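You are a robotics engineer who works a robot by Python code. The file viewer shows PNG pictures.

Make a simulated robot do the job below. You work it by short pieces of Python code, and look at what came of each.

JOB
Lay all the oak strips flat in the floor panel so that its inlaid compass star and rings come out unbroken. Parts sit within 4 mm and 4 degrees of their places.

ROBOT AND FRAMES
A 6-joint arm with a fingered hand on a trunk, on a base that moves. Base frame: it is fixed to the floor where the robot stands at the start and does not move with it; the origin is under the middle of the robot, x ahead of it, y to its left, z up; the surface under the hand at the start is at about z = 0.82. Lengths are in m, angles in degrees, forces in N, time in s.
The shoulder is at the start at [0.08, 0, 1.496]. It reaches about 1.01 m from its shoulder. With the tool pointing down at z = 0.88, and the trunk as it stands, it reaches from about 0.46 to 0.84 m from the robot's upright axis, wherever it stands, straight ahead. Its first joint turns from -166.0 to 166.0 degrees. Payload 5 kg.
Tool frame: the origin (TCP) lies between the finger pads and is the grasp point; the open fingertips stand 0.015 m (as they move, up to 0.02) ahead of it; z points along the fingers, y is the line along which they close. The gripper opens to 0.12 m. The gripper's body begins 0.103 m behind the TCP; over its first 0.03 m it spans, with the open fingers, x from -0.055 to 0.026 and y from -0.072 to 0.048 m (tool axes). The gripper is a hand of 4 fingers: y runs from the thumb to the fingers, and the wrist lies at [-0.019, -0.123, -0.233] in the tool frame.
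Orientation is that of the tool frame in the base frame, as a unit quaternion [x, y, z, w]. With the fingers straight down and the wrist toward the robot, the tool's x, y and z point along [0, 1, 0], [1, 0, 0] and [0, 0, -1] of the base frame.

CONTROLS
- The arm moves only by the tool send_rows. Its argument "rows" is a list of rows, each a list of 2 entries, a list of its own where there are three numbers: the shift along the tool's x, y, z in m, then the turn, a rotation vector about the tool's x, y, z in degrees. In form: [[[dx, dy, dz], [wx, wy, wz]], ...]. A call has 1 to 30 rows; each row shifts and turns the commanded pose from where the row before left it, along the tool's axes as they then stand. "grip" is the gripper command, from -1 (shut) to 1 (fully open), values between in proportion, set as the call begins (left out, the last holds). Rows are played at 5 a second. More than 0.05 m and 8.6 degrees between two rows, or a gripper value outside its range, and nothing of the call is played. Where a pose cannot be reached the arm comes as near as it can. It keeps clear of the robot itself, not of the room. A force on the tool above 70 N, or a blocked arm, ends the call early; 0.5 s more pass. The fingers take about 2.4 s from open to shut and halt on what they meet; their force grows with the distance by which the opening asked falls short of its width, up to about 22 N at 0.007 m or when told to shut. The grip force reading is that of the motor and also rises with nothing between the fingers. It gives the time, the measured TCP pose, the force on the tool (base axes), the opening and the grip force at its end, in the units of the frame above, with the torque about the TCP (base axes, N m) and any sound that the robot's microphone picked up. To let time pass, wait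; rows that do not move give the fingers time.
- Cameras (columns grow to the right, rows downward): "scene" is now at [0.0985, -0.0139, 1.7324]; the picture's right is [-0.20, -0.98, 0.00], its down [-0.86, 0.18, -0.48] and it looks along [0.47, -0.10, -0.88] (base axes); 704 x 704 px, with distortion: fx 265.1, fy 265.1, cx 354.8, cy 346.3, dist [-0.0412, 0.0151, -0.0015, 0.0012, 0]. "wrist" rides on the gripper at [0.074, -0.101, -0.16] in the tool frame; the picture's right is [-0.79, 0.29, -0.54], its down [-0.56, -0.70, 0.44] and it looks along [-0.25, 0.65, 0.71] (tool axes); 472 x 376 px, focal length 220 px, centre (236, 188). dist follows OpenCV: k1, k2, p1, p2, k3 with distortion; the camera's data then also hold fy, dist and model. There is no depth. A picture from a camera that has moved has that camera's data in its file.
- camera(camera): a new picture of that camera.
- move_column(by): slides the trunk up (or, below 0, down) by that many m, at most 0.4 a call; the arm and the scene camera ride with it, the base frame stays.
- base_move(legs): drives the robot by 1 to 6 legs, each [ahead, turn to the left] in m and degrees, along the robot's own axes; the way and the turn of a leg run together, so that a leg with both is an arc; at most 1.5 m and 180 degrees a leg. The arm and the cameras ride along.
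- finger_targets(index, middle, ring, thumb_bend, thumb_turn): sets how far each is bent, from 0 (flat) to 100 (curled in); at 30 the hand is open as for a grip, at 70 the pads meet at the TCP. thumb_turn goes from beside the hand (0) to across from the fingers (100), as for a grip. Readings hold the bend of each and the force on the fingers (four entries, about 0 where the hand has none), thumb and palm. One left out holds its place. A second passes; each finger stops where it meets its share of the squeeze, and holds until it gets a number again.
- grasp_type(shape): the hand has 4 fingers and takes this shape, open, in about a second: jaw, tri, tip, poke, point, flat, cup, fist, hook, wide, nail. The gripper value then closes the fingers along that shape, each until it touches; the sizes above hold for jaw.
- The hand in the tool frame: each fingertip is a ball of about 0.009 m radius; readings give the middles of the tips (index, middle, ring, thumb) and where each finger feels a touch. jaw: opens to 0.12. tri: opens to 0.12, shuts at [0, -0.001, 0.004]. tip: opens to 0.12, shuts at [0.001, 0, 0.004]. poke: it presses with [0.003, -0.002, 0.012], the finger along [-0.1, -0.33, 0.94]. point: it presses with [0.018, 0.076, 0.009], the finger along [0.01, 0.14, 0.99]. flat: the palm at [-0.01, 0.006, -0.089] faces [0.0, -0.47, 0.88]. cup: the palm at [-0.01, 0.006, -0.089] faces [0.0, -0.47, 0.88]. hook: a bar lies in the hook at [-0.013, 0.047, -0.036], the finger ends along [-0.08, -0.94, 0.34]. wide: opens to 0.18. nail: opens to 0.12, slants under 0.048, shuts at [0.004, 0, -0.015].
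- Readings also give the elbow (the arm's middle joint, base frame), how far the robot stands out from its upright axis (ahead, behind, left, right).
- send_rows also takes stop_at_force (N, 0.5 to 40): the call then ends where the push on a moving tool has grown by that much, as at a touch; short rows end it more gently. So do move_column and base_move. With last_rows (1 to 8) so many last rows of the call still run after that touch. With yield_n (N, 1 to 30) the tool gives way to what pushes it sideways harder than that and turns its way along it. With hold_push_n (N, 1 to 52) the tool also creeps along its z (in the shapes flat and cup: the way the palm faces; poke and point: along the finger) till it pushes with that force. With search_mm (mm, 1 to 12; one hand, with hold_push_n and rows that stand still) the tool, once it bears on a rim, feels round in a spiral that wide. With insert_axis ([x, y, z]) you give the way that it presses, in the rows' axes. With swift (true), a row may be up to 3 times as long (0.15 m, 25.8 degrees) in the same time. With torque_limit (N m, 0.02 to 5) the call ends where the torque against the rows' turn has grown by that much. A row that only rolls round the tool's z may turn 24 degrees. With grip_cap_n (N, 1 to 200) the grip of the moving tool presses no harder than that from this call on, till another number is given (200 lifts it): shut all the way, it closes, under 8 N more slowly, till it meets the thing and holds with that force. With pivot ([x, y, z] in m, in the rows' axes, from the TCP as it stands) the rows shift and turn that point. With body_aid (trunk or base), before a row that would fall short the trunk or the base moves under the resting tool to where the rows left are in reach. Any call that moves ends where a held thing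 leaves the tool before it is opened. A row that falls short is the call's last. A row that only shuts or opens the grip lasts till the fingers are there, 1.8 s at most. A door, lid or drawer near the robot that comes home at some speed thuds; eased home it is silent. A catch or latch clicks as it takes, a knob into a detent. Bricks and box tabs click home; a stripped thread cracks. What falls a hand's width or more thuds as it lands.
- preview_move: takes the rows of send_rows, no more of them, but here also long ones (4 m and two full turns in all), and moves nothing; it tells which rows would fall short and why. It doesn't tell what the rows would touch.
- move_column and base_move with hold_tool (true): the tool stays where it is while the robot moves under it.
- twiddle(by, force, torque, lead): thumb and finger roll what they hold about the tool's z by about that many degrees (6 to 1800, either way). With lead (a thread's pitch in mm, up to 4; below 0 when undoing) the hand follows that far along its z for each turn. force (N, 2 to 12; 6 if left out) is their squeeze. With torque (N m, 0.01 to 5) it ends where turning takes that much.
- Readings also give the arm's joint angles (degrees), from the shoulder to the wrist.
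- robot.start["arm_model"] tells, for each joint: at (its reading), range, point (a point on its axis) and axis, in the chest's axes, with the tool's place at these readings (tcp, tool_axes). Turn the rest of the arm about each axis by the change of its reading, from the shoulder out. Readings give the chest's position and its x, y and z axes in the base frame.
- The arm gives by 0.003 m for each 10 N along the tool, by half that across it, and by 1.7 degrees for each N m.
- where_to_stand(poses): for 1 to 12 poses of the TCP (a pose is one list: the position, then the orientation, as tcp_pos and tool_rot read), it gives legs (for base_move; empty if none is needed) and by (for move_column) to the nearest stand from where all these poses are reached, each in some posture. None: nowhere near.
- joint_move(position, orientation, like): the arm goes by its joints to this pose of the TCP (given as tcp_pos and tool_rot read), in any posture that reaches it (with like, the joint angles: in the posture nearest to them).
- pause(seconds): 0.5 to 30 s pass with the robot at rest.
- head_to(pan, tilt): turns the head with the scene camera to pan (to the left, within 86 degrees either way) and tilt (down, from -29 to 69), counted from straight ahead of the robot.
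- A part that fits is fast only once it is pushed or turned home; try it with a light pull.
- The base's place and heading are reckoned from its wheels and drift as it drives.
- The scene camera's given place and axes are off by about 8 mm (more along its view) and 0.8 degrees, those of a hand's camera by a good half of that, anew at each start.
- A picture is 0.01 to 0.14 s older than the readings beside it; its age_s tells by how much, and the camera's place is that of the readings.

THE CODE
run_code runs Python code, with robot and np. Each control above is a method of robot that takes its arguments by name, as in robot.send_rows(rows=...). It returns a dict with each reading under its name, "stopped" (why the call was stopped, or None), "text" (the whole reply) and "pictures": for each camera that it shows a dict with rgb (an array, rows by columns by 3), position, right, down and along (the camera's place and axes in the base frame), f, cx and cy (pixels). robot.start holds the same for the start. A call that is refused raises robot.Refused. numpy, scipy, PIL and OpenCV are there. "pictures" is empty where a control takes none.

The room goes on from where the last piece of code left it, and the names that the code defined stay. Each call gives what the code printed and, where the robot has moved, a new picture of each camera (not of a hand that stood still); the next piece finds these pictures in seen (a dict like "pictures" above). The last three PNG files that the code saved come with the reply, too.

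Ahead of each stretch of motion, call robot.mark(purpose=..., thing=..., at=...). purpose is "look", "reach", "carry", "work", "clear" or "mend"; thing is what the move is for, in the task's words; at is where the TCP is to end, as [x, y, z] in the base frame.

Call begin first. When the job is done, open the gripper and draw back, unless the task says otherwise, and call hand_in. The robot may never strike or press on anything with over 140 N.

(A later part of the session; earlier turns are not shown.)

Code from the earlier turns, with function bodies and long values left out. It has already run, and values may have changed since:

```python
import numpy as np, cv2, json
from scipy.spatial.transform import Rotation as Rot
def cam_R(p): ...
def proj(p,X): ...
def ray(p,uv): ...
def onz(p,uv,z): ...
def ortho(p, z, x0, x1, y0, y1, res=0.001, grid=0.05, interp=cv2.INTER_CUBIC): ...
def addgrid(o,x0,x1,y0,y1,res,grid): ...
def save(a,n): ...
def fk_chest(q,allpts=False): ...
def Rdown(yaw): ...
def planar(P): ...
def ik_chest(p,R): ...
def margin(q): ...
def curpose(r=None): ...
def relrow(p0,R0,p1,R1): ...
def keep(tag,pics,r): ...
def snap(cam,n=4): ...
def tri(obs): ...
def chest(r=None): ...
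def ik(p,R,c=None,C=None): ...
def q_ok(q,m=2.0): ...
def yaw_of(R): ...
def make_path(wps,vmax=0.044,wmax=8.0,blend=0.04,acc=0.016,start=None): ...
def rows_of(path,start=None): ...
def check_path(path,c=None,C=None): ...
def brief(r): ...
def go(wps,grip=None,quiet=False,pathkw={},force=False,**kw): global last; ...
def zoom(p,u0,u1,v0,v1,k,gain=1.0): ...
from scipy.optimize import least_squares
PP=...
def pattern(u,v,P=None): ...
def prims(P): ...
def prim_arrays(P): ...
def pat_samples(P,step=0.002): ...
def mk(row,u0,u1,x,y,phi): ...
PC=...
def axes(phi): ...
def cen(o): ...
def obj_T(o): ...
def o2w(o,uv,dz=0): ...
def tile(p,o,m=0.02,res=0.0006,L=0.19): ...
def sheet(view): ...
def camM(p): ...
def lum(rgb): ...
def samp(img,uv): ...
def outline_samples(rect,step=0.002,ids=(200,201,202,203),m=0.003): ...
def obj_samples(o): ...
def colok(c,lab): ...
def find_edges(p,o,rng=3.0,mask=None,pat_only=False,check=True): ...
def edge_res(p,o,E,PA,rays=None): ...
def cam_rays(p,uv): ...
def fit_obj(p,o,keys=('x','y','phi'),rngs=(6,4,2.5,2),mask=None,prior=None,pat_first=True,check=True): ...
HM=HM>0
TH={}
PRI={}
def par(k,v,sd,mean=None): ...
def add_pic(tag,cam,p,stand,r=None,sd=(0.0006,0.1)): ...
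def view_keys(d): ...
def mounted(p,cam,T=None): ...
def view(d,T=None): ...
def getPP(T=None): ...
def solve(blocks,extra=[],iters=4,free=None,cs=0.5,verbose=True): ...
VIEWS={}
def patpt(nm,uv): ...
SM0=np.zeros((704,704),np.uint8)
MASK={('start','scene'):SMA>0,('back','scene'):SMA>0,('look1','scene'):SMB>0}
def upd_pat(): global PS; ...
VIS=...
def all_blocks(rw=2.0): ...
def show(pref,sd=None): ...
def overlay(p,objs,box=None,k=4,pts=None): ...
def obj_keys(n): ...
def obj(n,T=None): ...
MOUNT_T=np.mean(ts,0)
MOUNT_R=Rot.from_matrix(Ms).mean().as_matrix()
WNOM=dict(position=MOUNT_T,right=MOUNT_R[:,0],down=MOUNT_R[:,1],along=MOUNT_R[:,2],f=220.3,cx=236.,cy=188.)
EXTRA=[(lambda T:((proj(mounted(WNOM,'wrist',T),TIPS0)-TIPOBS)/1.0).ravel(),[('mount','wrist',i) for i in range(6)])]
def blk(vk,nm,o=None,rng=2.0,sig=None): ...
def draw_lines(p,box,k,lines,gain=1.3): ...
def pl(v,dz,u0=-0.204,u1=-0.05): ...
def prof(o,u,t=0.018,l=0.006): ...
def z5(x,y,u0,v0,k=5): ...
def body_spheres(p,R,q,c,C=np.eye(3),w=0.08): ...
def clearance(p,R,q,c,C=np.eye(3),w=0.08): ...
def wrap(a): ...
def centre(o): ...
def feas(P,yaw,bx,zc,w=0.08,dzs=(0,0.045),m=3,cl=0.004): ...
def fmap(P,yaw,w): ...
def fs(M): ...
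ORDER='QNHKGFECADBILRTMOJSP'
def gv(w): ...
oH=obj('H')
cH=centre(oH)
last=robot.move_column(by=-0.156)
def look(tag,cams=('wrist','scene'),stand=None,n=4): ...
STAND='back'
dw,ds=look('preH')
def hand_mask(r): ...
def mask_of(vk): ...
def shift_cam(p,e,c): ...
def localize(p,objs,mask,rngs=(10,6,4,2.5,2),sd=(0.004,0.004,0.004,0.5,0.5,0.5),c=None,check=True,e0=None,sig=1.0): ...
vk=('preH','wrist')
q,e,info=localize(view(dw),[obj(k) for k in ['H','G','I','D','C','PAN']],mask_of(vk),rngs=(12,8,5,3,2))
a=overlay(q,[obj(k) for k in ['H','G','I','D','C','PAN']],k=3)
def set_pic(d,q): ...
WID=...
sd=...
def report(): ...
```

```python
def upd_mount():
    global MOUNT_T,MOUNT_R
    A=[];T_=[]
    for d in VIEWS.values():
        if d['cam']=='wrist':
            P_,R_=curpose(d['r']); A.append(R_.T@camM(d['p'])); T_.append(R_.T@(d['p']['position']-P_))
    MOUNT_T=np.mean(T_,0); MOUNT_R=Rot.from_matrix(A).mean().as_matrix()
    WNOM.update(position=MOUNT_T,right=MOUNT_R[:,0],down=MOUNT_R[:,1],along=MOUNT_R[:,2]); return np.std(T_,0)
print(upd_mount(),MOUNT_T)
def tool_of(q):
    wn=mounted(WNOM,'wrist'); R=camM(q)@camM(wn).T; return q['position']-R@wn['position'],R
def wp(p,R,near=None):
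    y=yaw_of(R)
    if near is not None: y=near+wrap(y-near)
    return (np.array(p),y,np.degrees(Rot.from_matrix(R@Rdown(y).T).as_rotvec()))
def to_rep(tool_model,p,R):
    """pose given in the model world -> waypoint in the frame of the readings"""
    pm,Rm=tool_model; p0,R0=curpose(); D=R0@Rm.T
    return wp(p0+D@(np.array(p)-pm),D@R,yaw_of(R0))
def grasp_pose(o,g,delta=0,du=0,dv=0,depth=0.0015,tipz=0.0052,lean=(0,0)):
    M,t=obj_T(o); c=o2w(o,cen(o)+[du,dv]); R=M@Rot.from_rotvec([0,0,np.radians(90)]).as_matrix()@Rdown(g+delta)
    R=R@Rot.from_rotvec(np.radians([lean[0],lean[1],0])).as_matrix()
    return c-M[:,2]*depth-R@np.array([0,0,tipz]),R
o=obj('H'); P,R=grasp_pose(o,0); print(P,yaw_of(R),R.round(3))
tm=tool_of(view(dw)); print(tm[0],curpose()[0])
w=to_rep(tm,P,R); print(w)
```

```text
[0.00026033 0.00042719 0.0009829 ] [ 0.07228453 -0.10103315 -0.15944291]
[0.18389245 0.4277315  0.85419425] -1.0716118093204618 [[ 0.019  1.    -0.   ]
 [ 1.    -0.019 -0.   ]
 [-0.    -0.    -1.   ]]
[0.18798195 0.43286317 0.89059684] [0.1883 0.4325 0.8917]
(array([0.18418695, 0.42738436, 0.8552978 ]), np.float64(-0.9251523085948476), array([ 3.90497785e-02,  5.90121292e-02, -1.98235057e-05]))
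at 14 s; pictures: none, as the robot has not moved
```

```python
ZERO=[[0,0,0],[0,0,0]]
def hand(r=None):
    r=r or last; print('w',r['gripper_width'],'F',r['grasp_force'],r['finger forces'],'tips',r['fingertips'],'force',r['wrist_force'])
go([w],pathkw=dict(acc=0.008),stop_at_force=6)
if not last['stopped']:
    last=robot.send_rows(rows=[ZERO],grip=-1,grip_cap_n=10); brief(last); hand()
    dw,=look('gripH',('wrist',))
    q,e,info=localize(view(dw),[obj(k) for k in ['G','I','D','C','PAN']],mask_of(('gripH','wrist')),rngs=(6,4,2.5,2)); print(e.round(4),info)
    o,info=fit_obj(q,obj('H'),('x','y','z','phi'),mask=mask_of(('gripH','wrist'))); print(info,[round(o[a]-obj('H')[a],4) for a in('x','y','z','phi')])
    save(overlay(q,[o],box=(130,370,130,340),k=6,pts=proj(mounted(WNOM,'wrist'),last['fingertips'])),'a.png')
```

```text
{'t': 15.6, 'stopped': None, 'tcp_pos': [0.1851, 0.4284, 0.8532], 'wrist_force': [0.0, 0.4, 0.4], 'gripper_width': 0.0819, 'grasp_force': 0.2, 'joint angles': [-64.9, 14.6, 0.0, 104.7, -34.1, -100.4, 54.4], 'robot x, y, heading': [-0.2094, -0.0005, -0.1], 'chest position': [-0.2108, -0.0009, 1.3399]} yaw -1.30
    ["joints allow a turn about the tool's z of: [30.0, -140.0]"]
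{'t': 17.3, 'stopped': None, 'tcp_pos': [0.185, 0.4283, 0.8532], 'wrist_force': [-0.1, -0.1, 0.8], 'gripper_width': 0.0529, 'grasp_force': 9.7, 'joint angles': [-64.9, 14.5, 0.0, 104.7, -34.1, -100.4, 54.4], 'robot x, y, heading': [-0.2094, -0.0005, -0.1], 'chest position': [-0.2109, -0.0009, 1.3399]} yaw -1.30
    ['mean force: [0.36, 0.04, 0.3]', 'touch: [[0.0116, 0.0261, 0.0052], [-0.0111, 0.0296, 0.0098], -, [-0.0003, -0.0298, 0.0029]]', "joints allow a turn about the tool's z of: [30.0, -140.0]"]
w 0.0529 F 9.7 [1.9, 2.5, 0.1, 0.0, 4.1, 0.0] tips [[0.0113, 0.0341, 0.0051], [-0.0112, 0.0341, 0.0043], [-0.0329, -0.0085, -0.0659], [-0.0002, -0.0394, 0.0027]] force [-0.1, -0.1, 0.8]
[-0.0003  0.0007 -0.0021 -0.1751  0.0537  0.0959] {'n': 834, 'inl': 803, 'rms': 0.17}
{'n': 132, 'inl': 132, 'rms': 0.14} [np.float64(-0.0028), np.float64(0.0001), np.float64(0.0008), np.float64(-0.0416)]
at 17 s; pictures: scene, wrist, a.png
```

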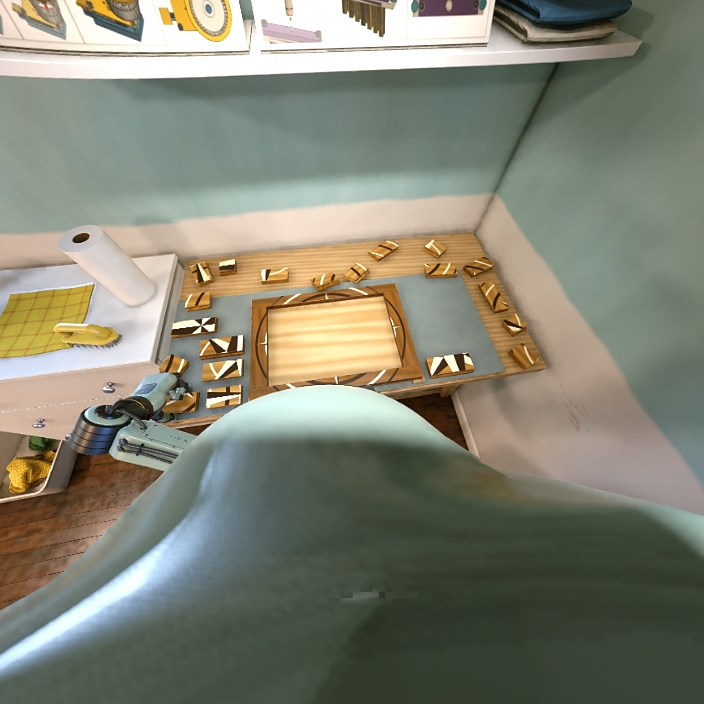

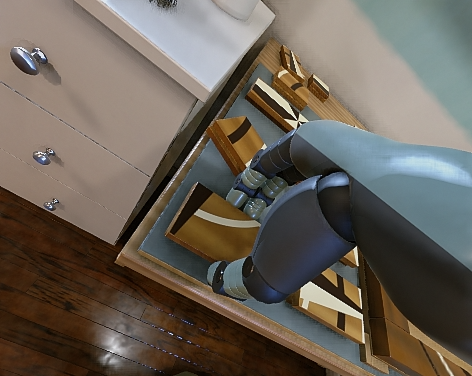

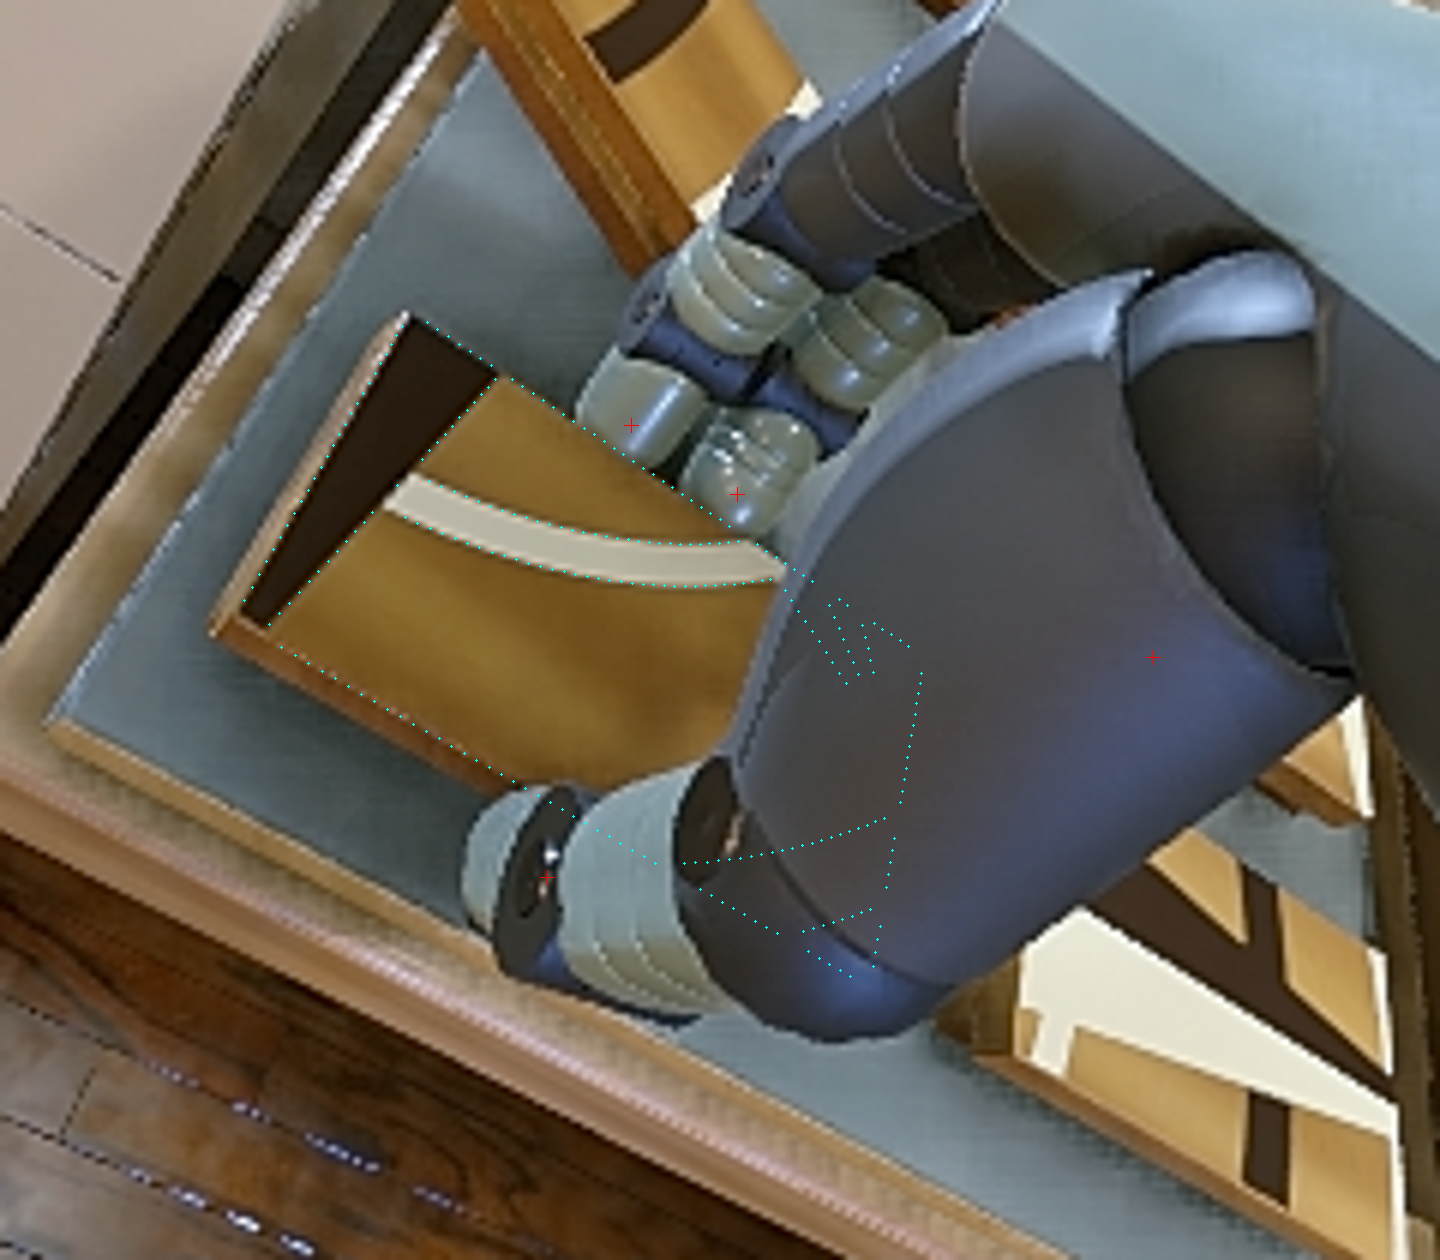

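```python
def rel_of(o,tool):
    M,t=obj_T(o); p,R=tool; return R.T@M,R.T@(t-p)
def obj_from(o,M,t):
    o=dict(o); o.setdefault('ref',cen(o)); phi=np.degrees(np.arctan2(M[1,1],M[0,1])); U,V=axes(phi); M0=np.c_[U,V,[0,0,1]]
    rv=Rot.from_matrix(M0.T@M).as_rotvec()
    for _ in range(3):
        phi+=np.degrees(rv[2]); U,V=axes(phi); rv=Rot.from_matrix(np.c_[U,V,[0,0,1]].T@M).as_rotvec()
    c=t+M[:,:2]@o['ref']; o.update(x=c[0],y=c[1],z=c[2],phi=phi,tilt=tuple(np.degrees(rv[:2]))); return o
def held_obj(o,rel,tool):
    p,R=tool; return obj_from(o,R@rel[0],R@rel[1]+p)
def tool_for(rel,M,t):
    R=M@rel[0].T; return t-R@rel[1],R
def target_T(k,dz=0,du=0,dv=0,dphi=0):
    M,t=obj_T(obj('PAN')); c=cen(obj(k)); M2=M@Rot.from_rotvec([0,0,np.radians(dphi)]).as_matrix()
    return M2,t+M@np.array([c[0]+du,c[1]+dv,dz])-M2[:,:2]@c
tm=tool_of(q); print('tool by camera',tm[0].round(4),yaw_of(tm[1]))
REL=rel_of(o,tm); print('centre in tool',(REL[0][:,:2]@cen(o)+REL[1]).round(4))
P,R=tool_for(REL,*target_T('H',0.028)); w=wp(P,Rdown(yaw_of(R))); print(w)
p0,_=curpose()
robot.mark(purpose='carry',thing='oak strip for the near row',at=[float(x) for x in P])
wps=[(p0+[0,0,0.05],w[1]),([0.25,0.1,0.905],w[1]),([P[0]+0.012,P[1]+0.02,0.9],w[1]),w]
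print(check_path(make_path(wps)))
go(wps,pathkw=dict(vmax=0.04,acc=0.01)); hand()
dw,ds=look('overH')
```

```text
tool by camera [0.1839 0.4284 0.8529] -1.3962181638106663
centre in tool [-0.0006 -0.0028  0.0016]
(array([ 0.21161858, -0.08450657,  0.88933773]), np.float64(-1.568218750868778), array([0., 0., 0.]))
[]
{'t': 21.4, 'stopped': None, 'tcp_pos': [0.211, -0.085, 0.8893], 'wrist_force': [0.2, 0.3, -0.4], 'gripper_width': 0.0518, 'grasp_force': 10.1, 'joint angles': [25.1, -11.5, 0.0, 141.7, 14.0, -95.6, -17.5], 'robot x, y, heading': [-0.2094, -0.0005, -0.1], 'chest position': [-0.2107, -0.0012, 1.3399]} yaw -1.62
    ['touch: [[0.0109, 0.0265, 0.0048], [-0.008, 0.0297, 0.0095], -, [-0.0001, -0.0299, 0.0025]]', "joints allow a turn about the tool's z of: [70.0, -40.0]"]
w 0.0518 F 10.1 [4.5, 4.9, 0.1, 0.0, 9.4, 0.0] tips [[0.0115, 0.0335, 0.0054], [-0.0108, 0.0342, 0.0051], [-0.0327, -0.0053, -0.0776], [0.0, -0.0371, 0.0036]] force [0.2, 0.3, -0.4]
at 21 s; pictures: scene, wrist
```

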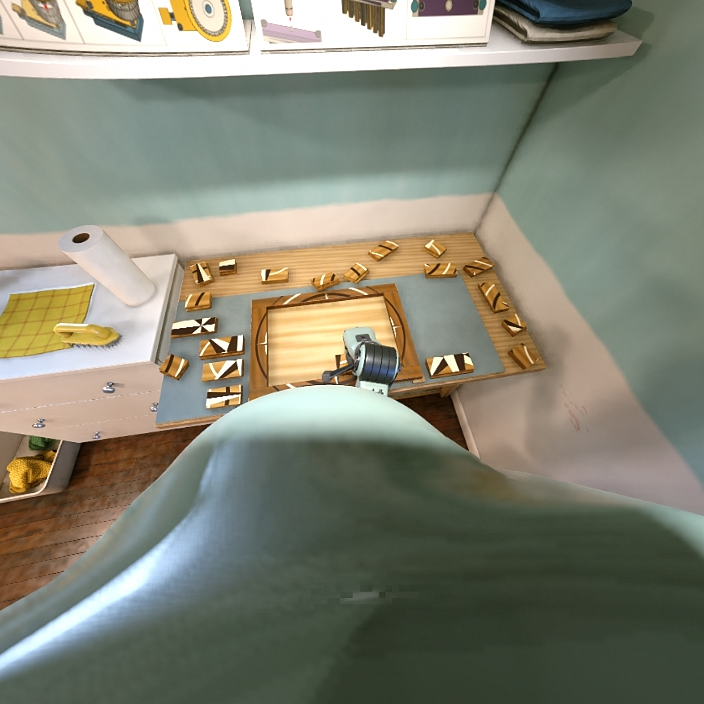

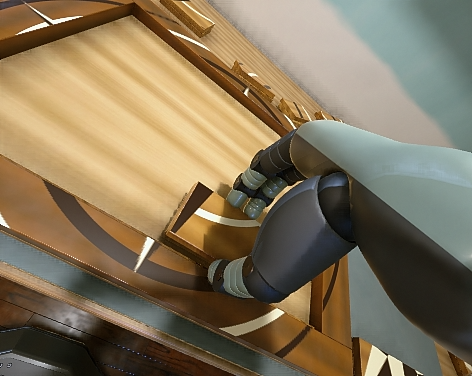

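```python
TH_=0.018; LAP=0.005
def silhouette(p,o,pad=2):
    pts=[o2w(o,np.array([u,v]),dz) for u in(o['u0'],o['u1']) for v,dz in((o['v0'],0),(o['v1'],0),(o['v0'],-TH_/2),(o['v0']+LAP,-TH_),(o['v1']+LAP,-TH_),(o['v1']+LAP,-TH_/2))]
    m=np.zeros(p['rgb'].shape[:2],np.uint8); cv2.fillPoly(m,[cv2.convexHull(proj(p,np.array(pts)).round().astype(np.int32))],1)
    return cv2.dilate(m,np.ones((2*pad+1,2*pad+1),np.uint8))>0
def fit6(p,o,mask,rngs=(5,3,2,1.5),sd=(0.004,0.004,0.002,3,2,2)):
    o=dict(o); o.setdefault('ref',cen(o)); PA=prim_arrays(PP); tl=o.get('tilt',(0,0)); x0=np.array([o['x'],o['y'],o['z'],o['phi'],tl[0],tl[1]]); S=np.array(sd); x=np.zeros(6)
    def mko(x):
        v=x0+x*S; oo=dict(o); oo.update(x=v[0],y=v[1],z=v[2],phi=v[3],tilt=(v[4],v[5])); return oo
    for it,rg in enumerate(rngs):
        E=find_edges(p,mko(x),rg,mask)
        if len(E)<12: return mko(x),dict(n=len(E),rms=9,inl=0)
        ry=cam_rays(p,E[:,:2]); f=lambda x:np.r_[edge_res(p,mko(x),E,PA,ry)*E[:,3],x*0.5]
        r=least_squares(f,x,loss='cauchy' if it else 'soft_l1',f_scale=max(0.4,rg/6)); x=r.x; e=r.fun[:-6]/E[:,3]
    cov=np.linalg.inv(r.jac.T@r.jac)*0.25
    return mko(x),dict(n=len(E),inl=int((np.abs(e)<0.8).sum()),rms=round(float(np.median(np.abs(e))*1.48),2),sd=(np.sqrt(np.diag(cov))*S*[1e3,1e3,1e3,1,1,1]).round(2).tolist())
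def in_panel(o):
    """offset of strip o from its place: du,dv,dz (mm), dphi, tilts"""
    Mp,tp=obj_T(obj('PAN')); M,t=obj_T(o); c=cen(o); d=Mp.T@(o2w(o,c)-tp)-np.r_[c,0]; rv=np.degrees(Rot.from_matrix(Mp.T@M).as_rotvec())
    return np.r_[d*1e3,rv[2],rv[0],rv[1]].round(2)
vk=('overH','wrist'); p=view(dw); hm=mask_of(vk)
oh=held_obj(obj('H'),REL,tool_of(p)); mk_=hm|silhouette(p,oh,4)
q,e,info=localize(p,[obj('PAN')],mk_,rngs=(6,4,2.5,2)); print(e.round(4),info)
oh,info=fit6(q,held_obj(obj('H'),REL,tool_of(q)),hm); print(info,in_panel(oh))
a=draw_lines(q,(0,360,130,376),5,[(o2w(obj('PAN'),np.array([[-0.2,-0.1385],[0.2,-0.1385]]),-0.009),(255,0,0))],1.2)
save(a,'b.png'); save(overlay(q,[oh,obj('PAN')],k=3),'a.png')
```

```text
[-0.0003  0.0002  0.0001 -0.0031 -0.0541  0.0266] {'n': 887, 'inl': 787, 'rms': 0.28}
{'n': 132, 'inl': 131, 'rms': 0.11, 'sd': [0.68, 0.23, 1.47, 0.22, 0.77, 0.84]} [ 0.92  0.53 25.96 -0.32 -0.59  0.62]
at 21 s; pictures: b.png, a.png
```

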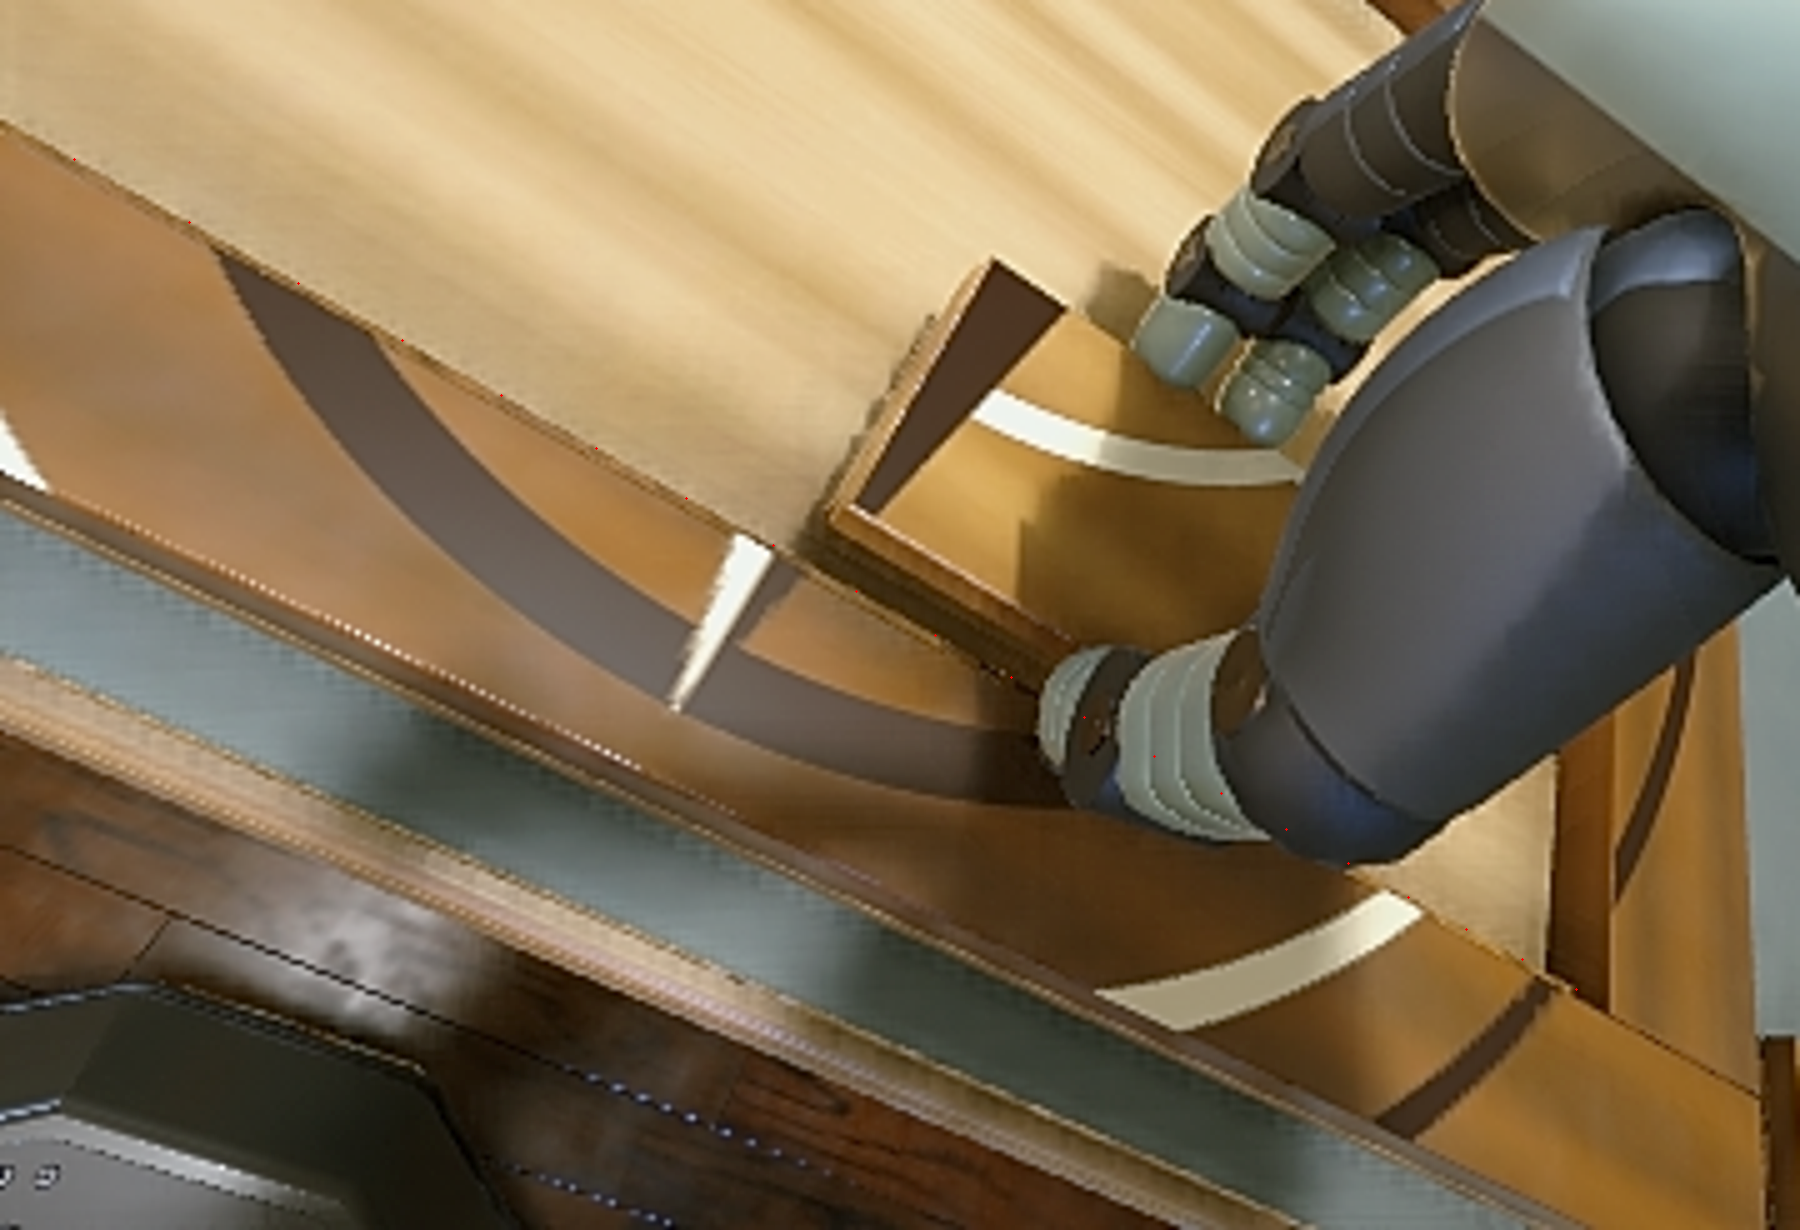

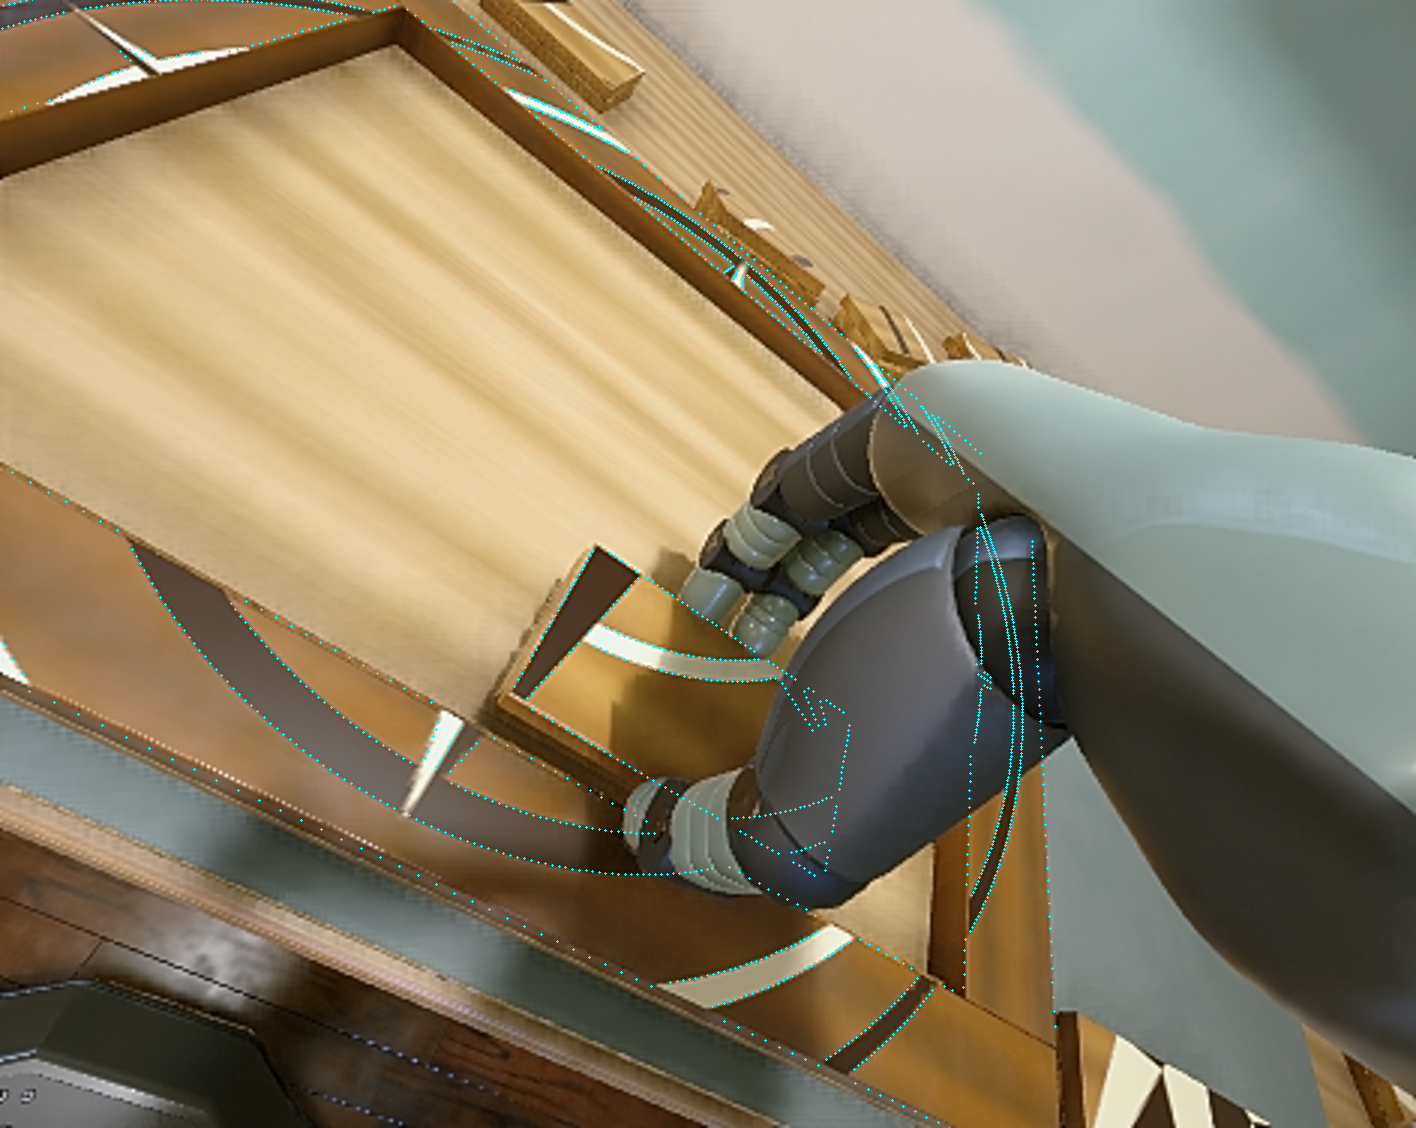

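```python
set_pic(dw,q); MASK[vk]=mk_; VIS[vk]=''
vg=('gripH','wrist'); qg,e,info=localize(view(VIEWS[vg]),[obj(k) for k in ['G','I','D','C','PAN']],mask_of(vg),rngs=(4,2.5,2)); set_pic(VIEWS[vg],qg); VIS[vg]='GIDC'
for k in TH:
    if k[0]=='pic' and k[2]=='wrist' and k[3]<3: PRI[k]=(0,0.0008)
for rw in(2,2): sd=solve(all_blocks(rw),EXTRA+WID,iters=3); upd_pat()
report(); show(('H',))
def rect(p,o,u0,u1,v0,v1,res=0.0002,dz=0,grid=0.005,gain=1.2):
    us=np.arange(u0,u1,res); vs=np.arange(v1,v0,-res); Uu,Vv=np.meshgrid(us,vs); uv=proj(p,o2w(o,np.stack([Uu,Vv],-1),dz)).astype(np.float32)
    a=cv2.remap(p['rgb'],uv[...,0],uv[...,1],cv2.INTER_CUBIC); a=(255*(a/255.)**(1/gain)).astype(np.uint8)
    if grid:
        for u in np.arange(np.ceil(u0/grid)*grid,u1,grid):
            for v in np.arange(np.ceil(v0/grid)*grid,v1,grid): cv2.circle(a,(int(round((u-u0)/res)),int(round((v1-v)/res))),1,(0,255,255),-1)
        g2=grid*(2 if grid/res>22 else 4)
        for u in np.arange(np.ceil(u0/g2)*g2,u1,g2): cv2.putText(a,'%d'%round(u*1e3),(int((u-u0)/res)-10,10),0,0.4,(0,0,255),1)
        for v in np.arange(np.ceil(v0/g2)*g2,v1,g2): cv2.putText(a,'%d'%round(v*1e3),(0,int((v1-v)/res)+4),0,0.4,(0,0,255),1)
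    return a
q=view(dw); Pn=obj('PAN')
a=rect(q,Pn,-0.11,0.03,-0.16,-0.13,0.0001); b=rect(q,Pn,0.10,0.24,-0.16,-0.09,0.0001)
save(np.vstack([a[:,:1399],b[:,:1399]]),'a.png')
```

```text
mad 0.212 29884
mad 0.211 29895
('mount', 'wrist') 0=-0.0004(0.0008) 1=-0.0009(0.0008) 2=-0.0002(0.0024) 3=-0.1718(0.0789) 4=0.0008(0.0711) 5=0.1261(0.0836)
('mount', 'scene') 0=0.0032(0.0020) 1=-0.0005(0.0021) 2=0.0014(0.0024) 3=0.1764(0.1079) 4=0.2987(0.1127) 5=-1.2356(0.1019)
('stand', 'start') 0=0.0017(0.0008) 1=0.0002(0.0009) 2=-0.0409(0.0731)
('zmat',) zmat=0.8516(0.0018)
('dzwood',) dzwood=-0.0115(0.0007)
('PAN',) x=0.3240(0.0017) y=-0.0310(0.0010) phi=-1.2526(0.1109) z=0.8608(0.0018) uL=-0.2009(0.0004) uR=0.1993(0.0006) vN=-0.1417(0.0002) vF=0.1416(0.0004) oL=-0.2500(0.0004) oR=0.2483(0.0006) oN=-0.1797(0.0002) oF=0.1794(0.0003)
('pat',) Ru=0.2318(0.0010) Rv=0.1712(0.0009) a=0.0325(0.0002) d=0.1058(0.0009) b=0.0461(0.0005) r1=0.1147(0.0002) w1=0.0070(0.0001) r2=0.1643(0.0002) w2=0.0115(0.0001) r3=0.2010(0.0002) w3=0.0076(0.0001) r4=0.2313(0.0003) w4=0.0064(0.0001)
('W',) W=0.0561(0.0002)
('pitch',) pitch=0.0571(0.0002)
('pic', 'start', 'wrist') 0=-0.0000 1=0.0002 2=-0.0004 3=0.0425 4=-0.0094 5=-0.0443
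('pic', 'back', 'wrist') 0=0.0003 1=-0.0007 2=0.0005 3=-0.0182 4=-0.0374 5=-0.0381
('pic', 'look1', 'wrist') 0=0.0001 1=-0.0001 2=0.0001 3=0.0387 4=0.0194 5=0.0050
('pic', 'preH', 'wrist') 0=-0.0001 1=0.0000 2=0.0005 3=0.0045 4=0.0099 5=-0.0348
('pic', 'gripH', 'wrist') 0=-0.0001 1=0.0002 2=-0.0011 3=-0.0811 4=0.0905 5=0.0470
('pic', 'overH', 'wrist') 0=-0.0001 1=0.0002 2=0.0004 3=0.0106 4=-0.0465 5=0.0551
('H',) x=0.1818 y=0.4237 phi=-1.0733 u0=0.0029 u1=0.1096 v0=-0.1422 v1=-0.0861 dz=-0.0000 tu=-0.0008 tv=-0.0019
at 21 s; pictures: a.png
```

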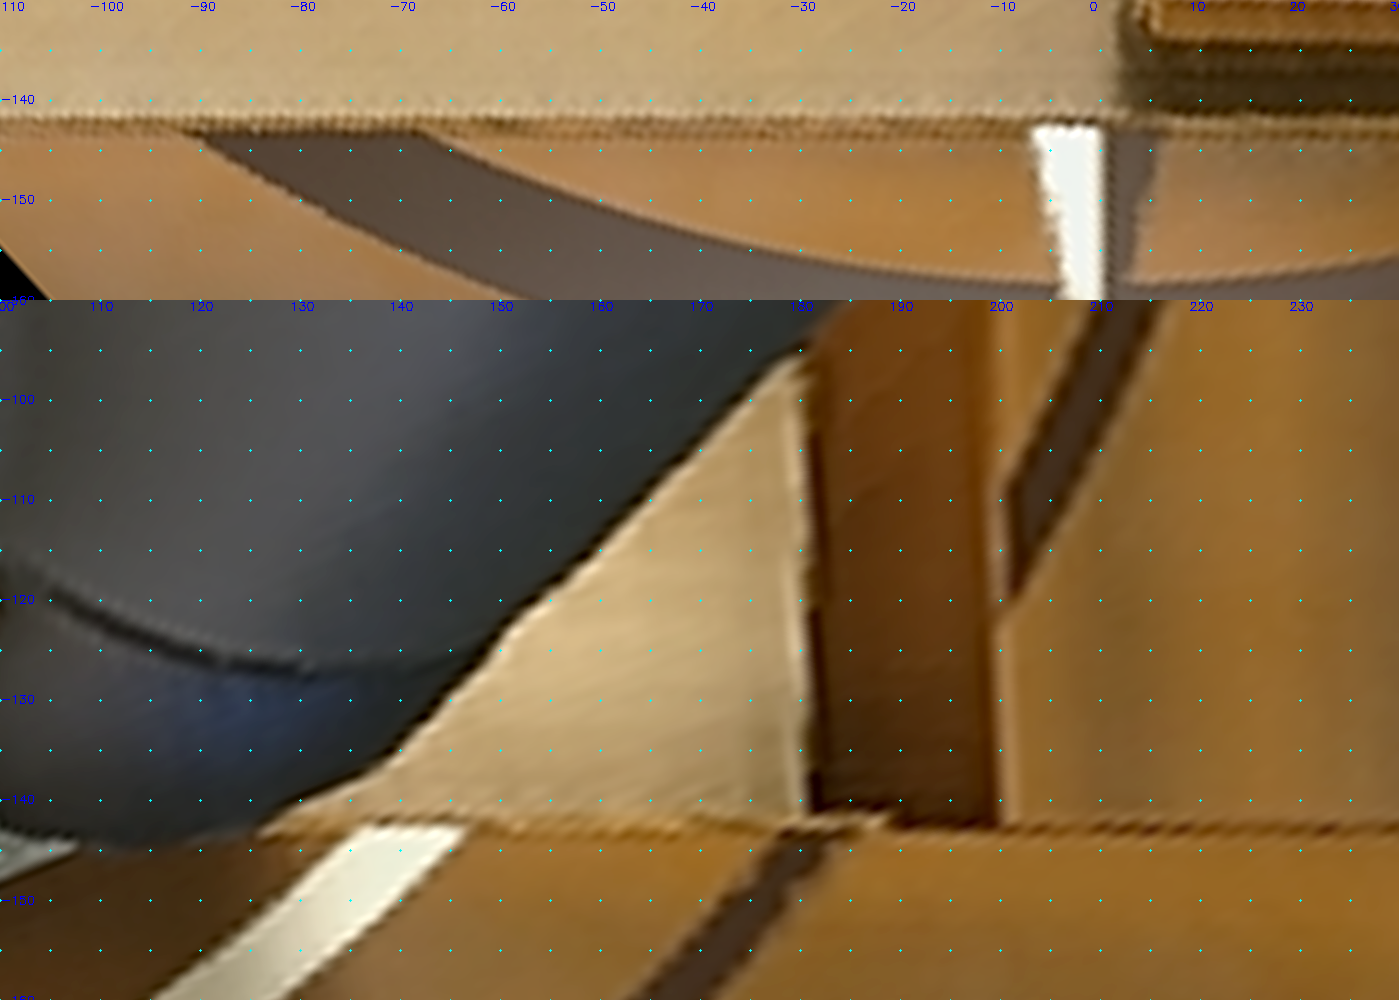

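```python
TH[('PAN','vN')]=-0.1428
def measure_held(tag,k,rel,placed,prior=(0.004,0.004,0.001,3,1.5,1.5),d=None,rngs=(6,4,2.5,2)):
    d=d or look(tag,('wrist',))[0]; vk=(d['tag'],'wrist'); p=view(d); hm=hand_mask(d['r'])
    oh=held_obj(obj(k),rel,tool_of(p)); oh,i2=fit6(p,oh,hm,sd=prior); rel2=rel_of(oh,tool_of(p))
    mk_=hm|silhouette(p,oh,3); MASK[vk]=mk_
    q,e,i1=localize(p,[obj('PAN')]+[obj(n) for n in placed],mk_,rngs=rngs,sd=(0.002,0.002,0.001,0.12,0.12,0.3)); set_pic(d,q)
    tm=tool_of(q); oh=held_obj(obj(k),rel2,tm)
    print(tag,'cam',(e*[1e3,1e3,1e3,1,1,1]).round(2),i1,'| held',i2,'\n   in tool',((rel2[0][:,:2]@cen(oh)+rel2[1])*1e3).round(2),'off place (du dv dz dphi tu tv)',in_panel(oh))
    return d,q,tm,rel2,oh
og,info=fit_obj(view(VIEWS[vg]),obj('H'),('x','y','phi'),mask=mask_of(vg)); REL=rel_of(og,tool_of(view(VIEWS[vg]))); print(((REL[0][:,:2]@cen(og)+REL[1])*1e3).round(2))
d,q,tm,REL2,oh=measure_held('overH','H',REL,[],d=dw)
def tip_low(tm,r=None):
    r=r or last; return (np.array(r['fingertips'])@tm[1].T+tm[0])[:,2]-0.009-TH[('PAN','z')]
print(tip_low(tm))
def place_pose(k,rel,tm,dz,du=0,dv=0,dphi=0,level=False):
    """tool pose that puts the strip's centre over its place; keeps the tool upright unless level"""
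    M,t=target_T(k,dz,du,dv,dphi); P,R=tool_for(rel,M,t); c=cen(obj(k))
    if not level:
        R=Rot.from_rotvec([0,0,np.radians(wrap(yaw_of(R)-yaw_of(tm[1])))]).as_matrix()@tm[1]
        P=(M[:,:2]@c+t)-R@(rel[0][:,:2]@c+rel[1])
    return P,R
dz=in_panel(oh)[2]*1e-3-(tip_low(tm)[3]-0.0015); print(dz)
P,R=place_pose('H',REL2,tm,dz,0,0.0003)
go([to_rep(tm,P,R)],pathkw=dict(acc=0.004),stop_at_force=3); hand()
d,q,tm,REL2,oh=measure_held('lowH','H',REL,[]); print(tip_low(tm))
save(overlay(q,[oh,obj('PAN')],box=(100,360,140,376),k=6),'a.png')
```

```text
[-0.72 -2.38  2.12]
overH cam [-0.04 -0.03 -0.03 -0.   -0.01  0.01] {'n': 891, 'inl': 829, 'rms': 0.22} | held {'n': 133, 'inl': 132, 'rms': 0.11, 'sd': [0.42, 0.17, 0.85, 0.22, 0.59, 0.75]} 
   in tool [-0.72 -1.64  2.1 ] off place (du dv dz dphi tu tv) [ 1.06  0.84 25.46 -0.25 -0.36  0.78]
[0.0131317  0.01331321 0.09600313 0.01506074]
0.011899259473866846
{'t': 22.5, 'stopped': None, 'tcp_pos': [0.2122, -0.0847, 0.8748], 'wrist_force': [0.8, 0.6, 0.4], 'gripper_width': 0.0518, 'grasp_force': 9.6, 'joint angles': [24.9, -12.7, 0.0, 139.8, 14.0, -92.7, -18.5], 'robot x, y, heading': [-0.2094, -0.0005, -0.1], 'chest position': [-0.211, -0.001, 1.3399]} yaw -0.97
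    ['touch: [[0.0105, 0.0268, 0.0053], [-0.0078, 0.029, 0.0097], -, [0.0013, -0.0308, 0.0052]]', "joints allow a turn about the tool's z of: [70.0, -50.0]"]
w 0.0518 F 9.6 [4.8, 4.9, 0.0, 0.1, 11.2, 0.0] tips [[0.0115, 0.0335, 0.0054], [-0.0108, 0.0342, 0.0051], [-0.0327, -0.0053, -0.0776], [0.0006, -0.0374, 0.0036]] force [0.8, 0.6, 0.4]
lowH cam [ 0.22  0.12 -0.99 -0.07  0.09 -0.05] {'n': 834, 'inl': 780, 'rms': 0.21} | held {'n': 132, 'inl': 132, 'rms': 0.11, 'sd': [0.43, 0.17, 0.87, 0.23, 0.58, 0.75]} 
   in tool [-0.71 -1.59  2.19] off place (du dv dz dphi tu tv) [-0.16  1.88 11.14  0.11 -0.33  0.62]
[-0.00112533 -0.00088863  0.0818588   0.00083909]
at 23 s; pictures: scene, wrist, a.png
```

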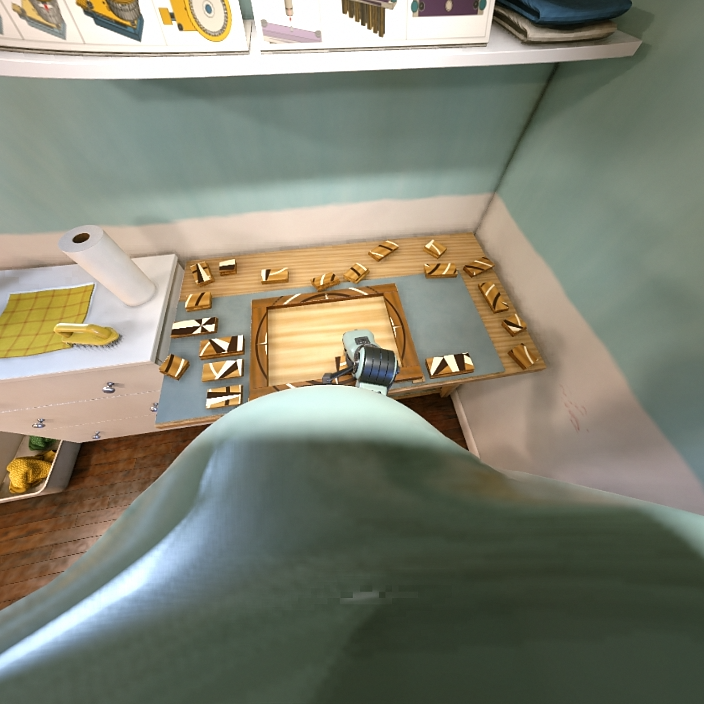

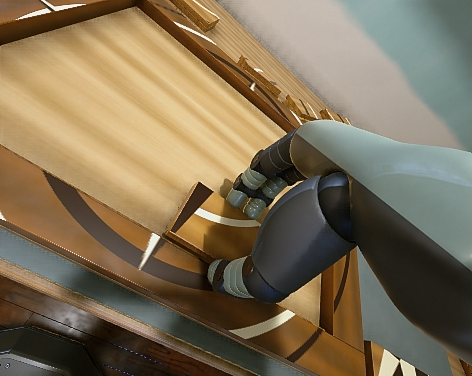

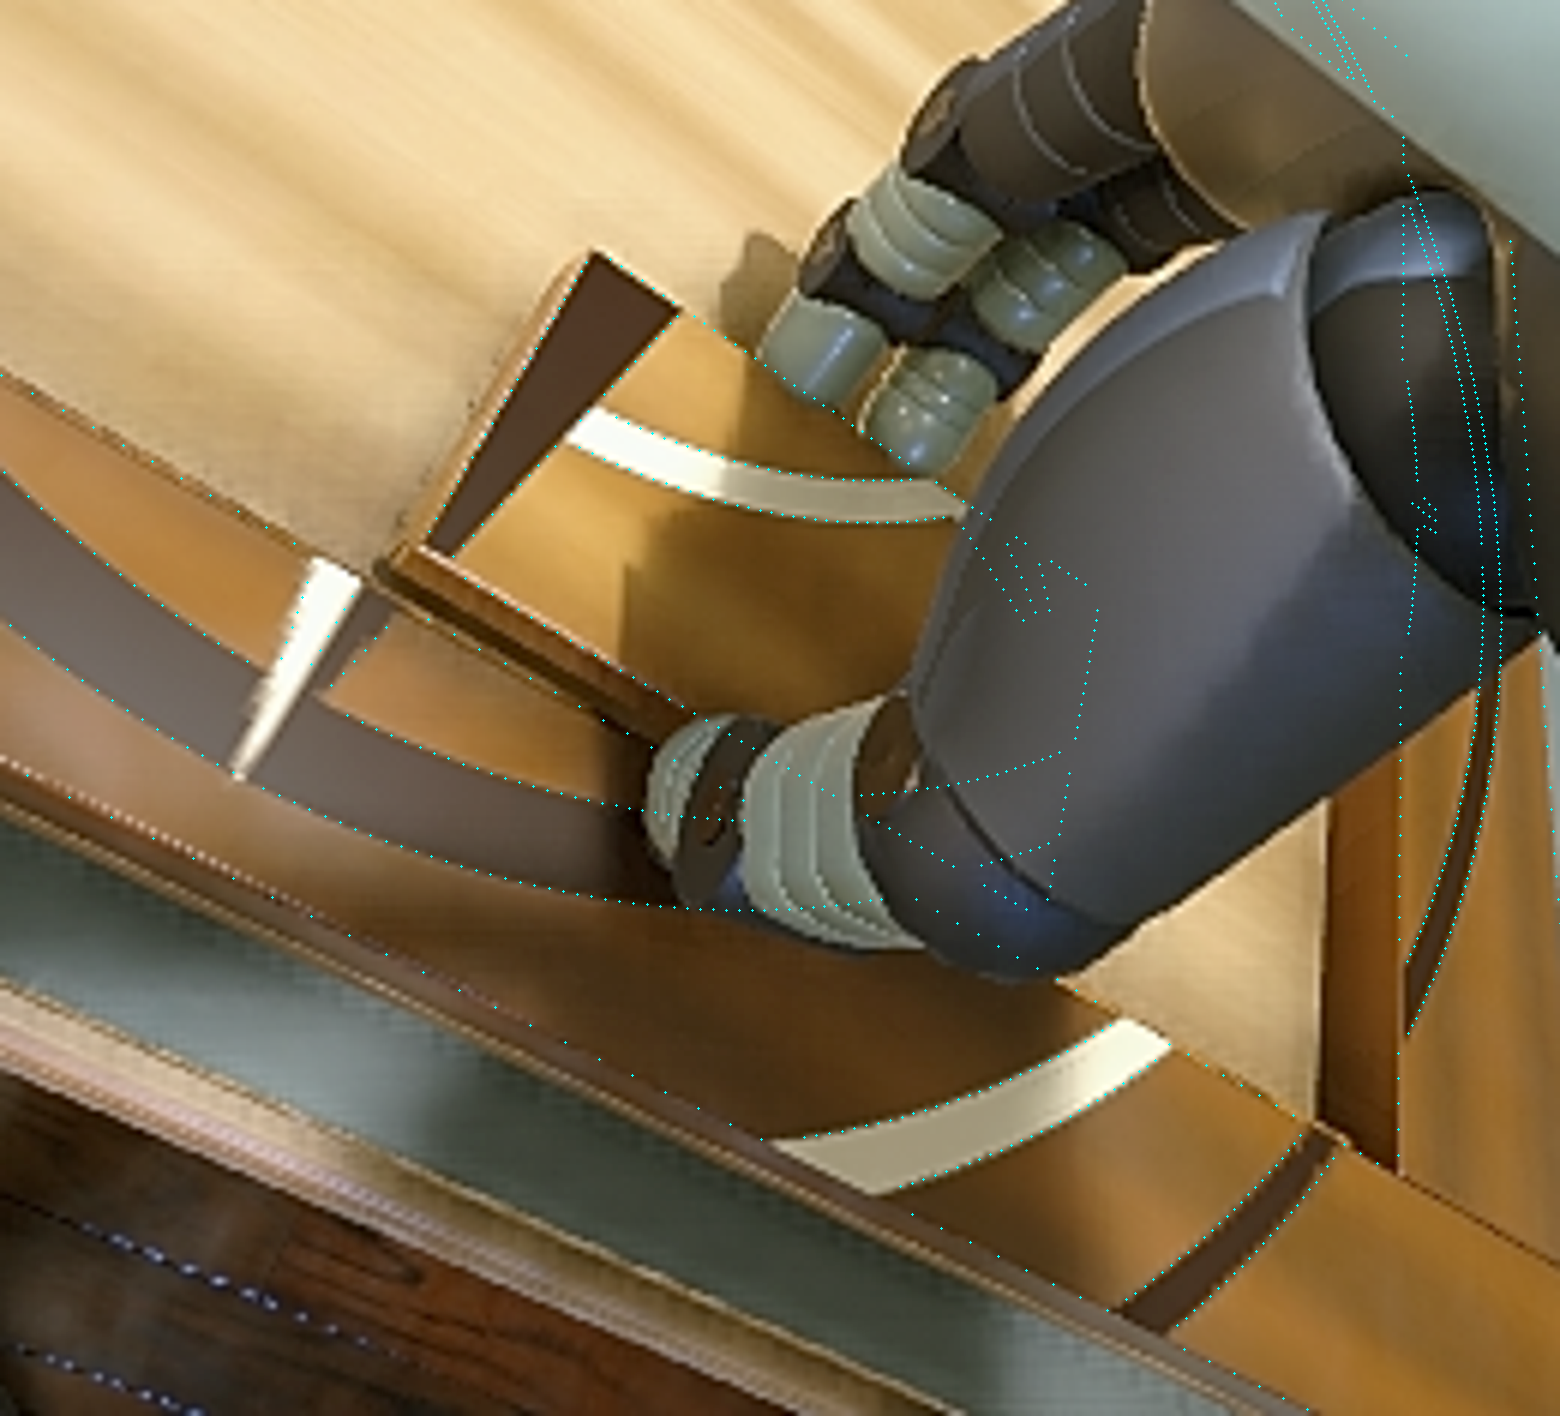

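```python
P,R=place_pose('H',REL2,tm,in_panel(oh)[2]*1e-3+0.0006,0,0.0003)
w=to_rep(tm,P,R); print(w[0]-curpose()[0])
last=robot.send_rows(rows=rows_of([(w[0],Rot.from_rotvec(np.radians(w[2])).as_matrix()@Rdown(w[1]))])+[ZERO]); brief(last); hand()
d,q,tm,REL2,oh=measure_held('lowH2','H',REL,[]); print(tip_low(tm))
```

```text
[-0.00158307 -0.00013806  0.0005986 ]
{'t': 23.0, 'stopped': None, 'tcp_pos': [0.2088, -0.0848, 0.8748], 'wrist_force': [0.7, 0.5, 0.2], 'gripper_width': 0.0515, 'grasp_force': 9.7, 'joint angles': [25.3, -12.9, 0.0, 140.0, 14.3, -92.8, -18.8], 'robot x, y, heading': [-0.2094, -0.0005, -0.1], 'chest position': [-0.2109, -0.001, 1.3399]} yaw -0.97
    ['touch: [[0.0107, 0.0272, 0.0055], [-0.0086, 0.0291, 0.0099], -, [0.0014, -0.031, 0.0041]]', "joints allow a turn about the tool's z of: [70.0, -50.0]"]
w 0.0515 F 9.7 [4.9, 5.1, 0.0, 0.1, 10.8, 0.0] tips [[0.0115, 0.0335, 0.0054], [-0.0108, 0.0342, 0.0051], [-0.0327, -0.0053, -0.0776], [0.0006, -0.0374, 0.0036]] force [0.7, 0.5, 0.2]
lowH2 cam [-0.47  0.79 -1.12 -0.04 -0.    0.05] {'n': 811, 'inl': 759, 'rms': 0.21} | held {'n': 133, 'inl': 132, 'rms': 0.11, 'sd': [0.42, 0.17, 0.86, 0.23, 0.59, 0.75]} 
   in tool [-0.69 -1.56  2.14] off place (du dv dz dphi tu tv) [ 0.73 -0.22 11.19  0.08 -0.4   0.66]
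[-0.0011621  -0.00094457  0.08182981  0.00087505]
at 23 s; pictures: scene, wrist
```

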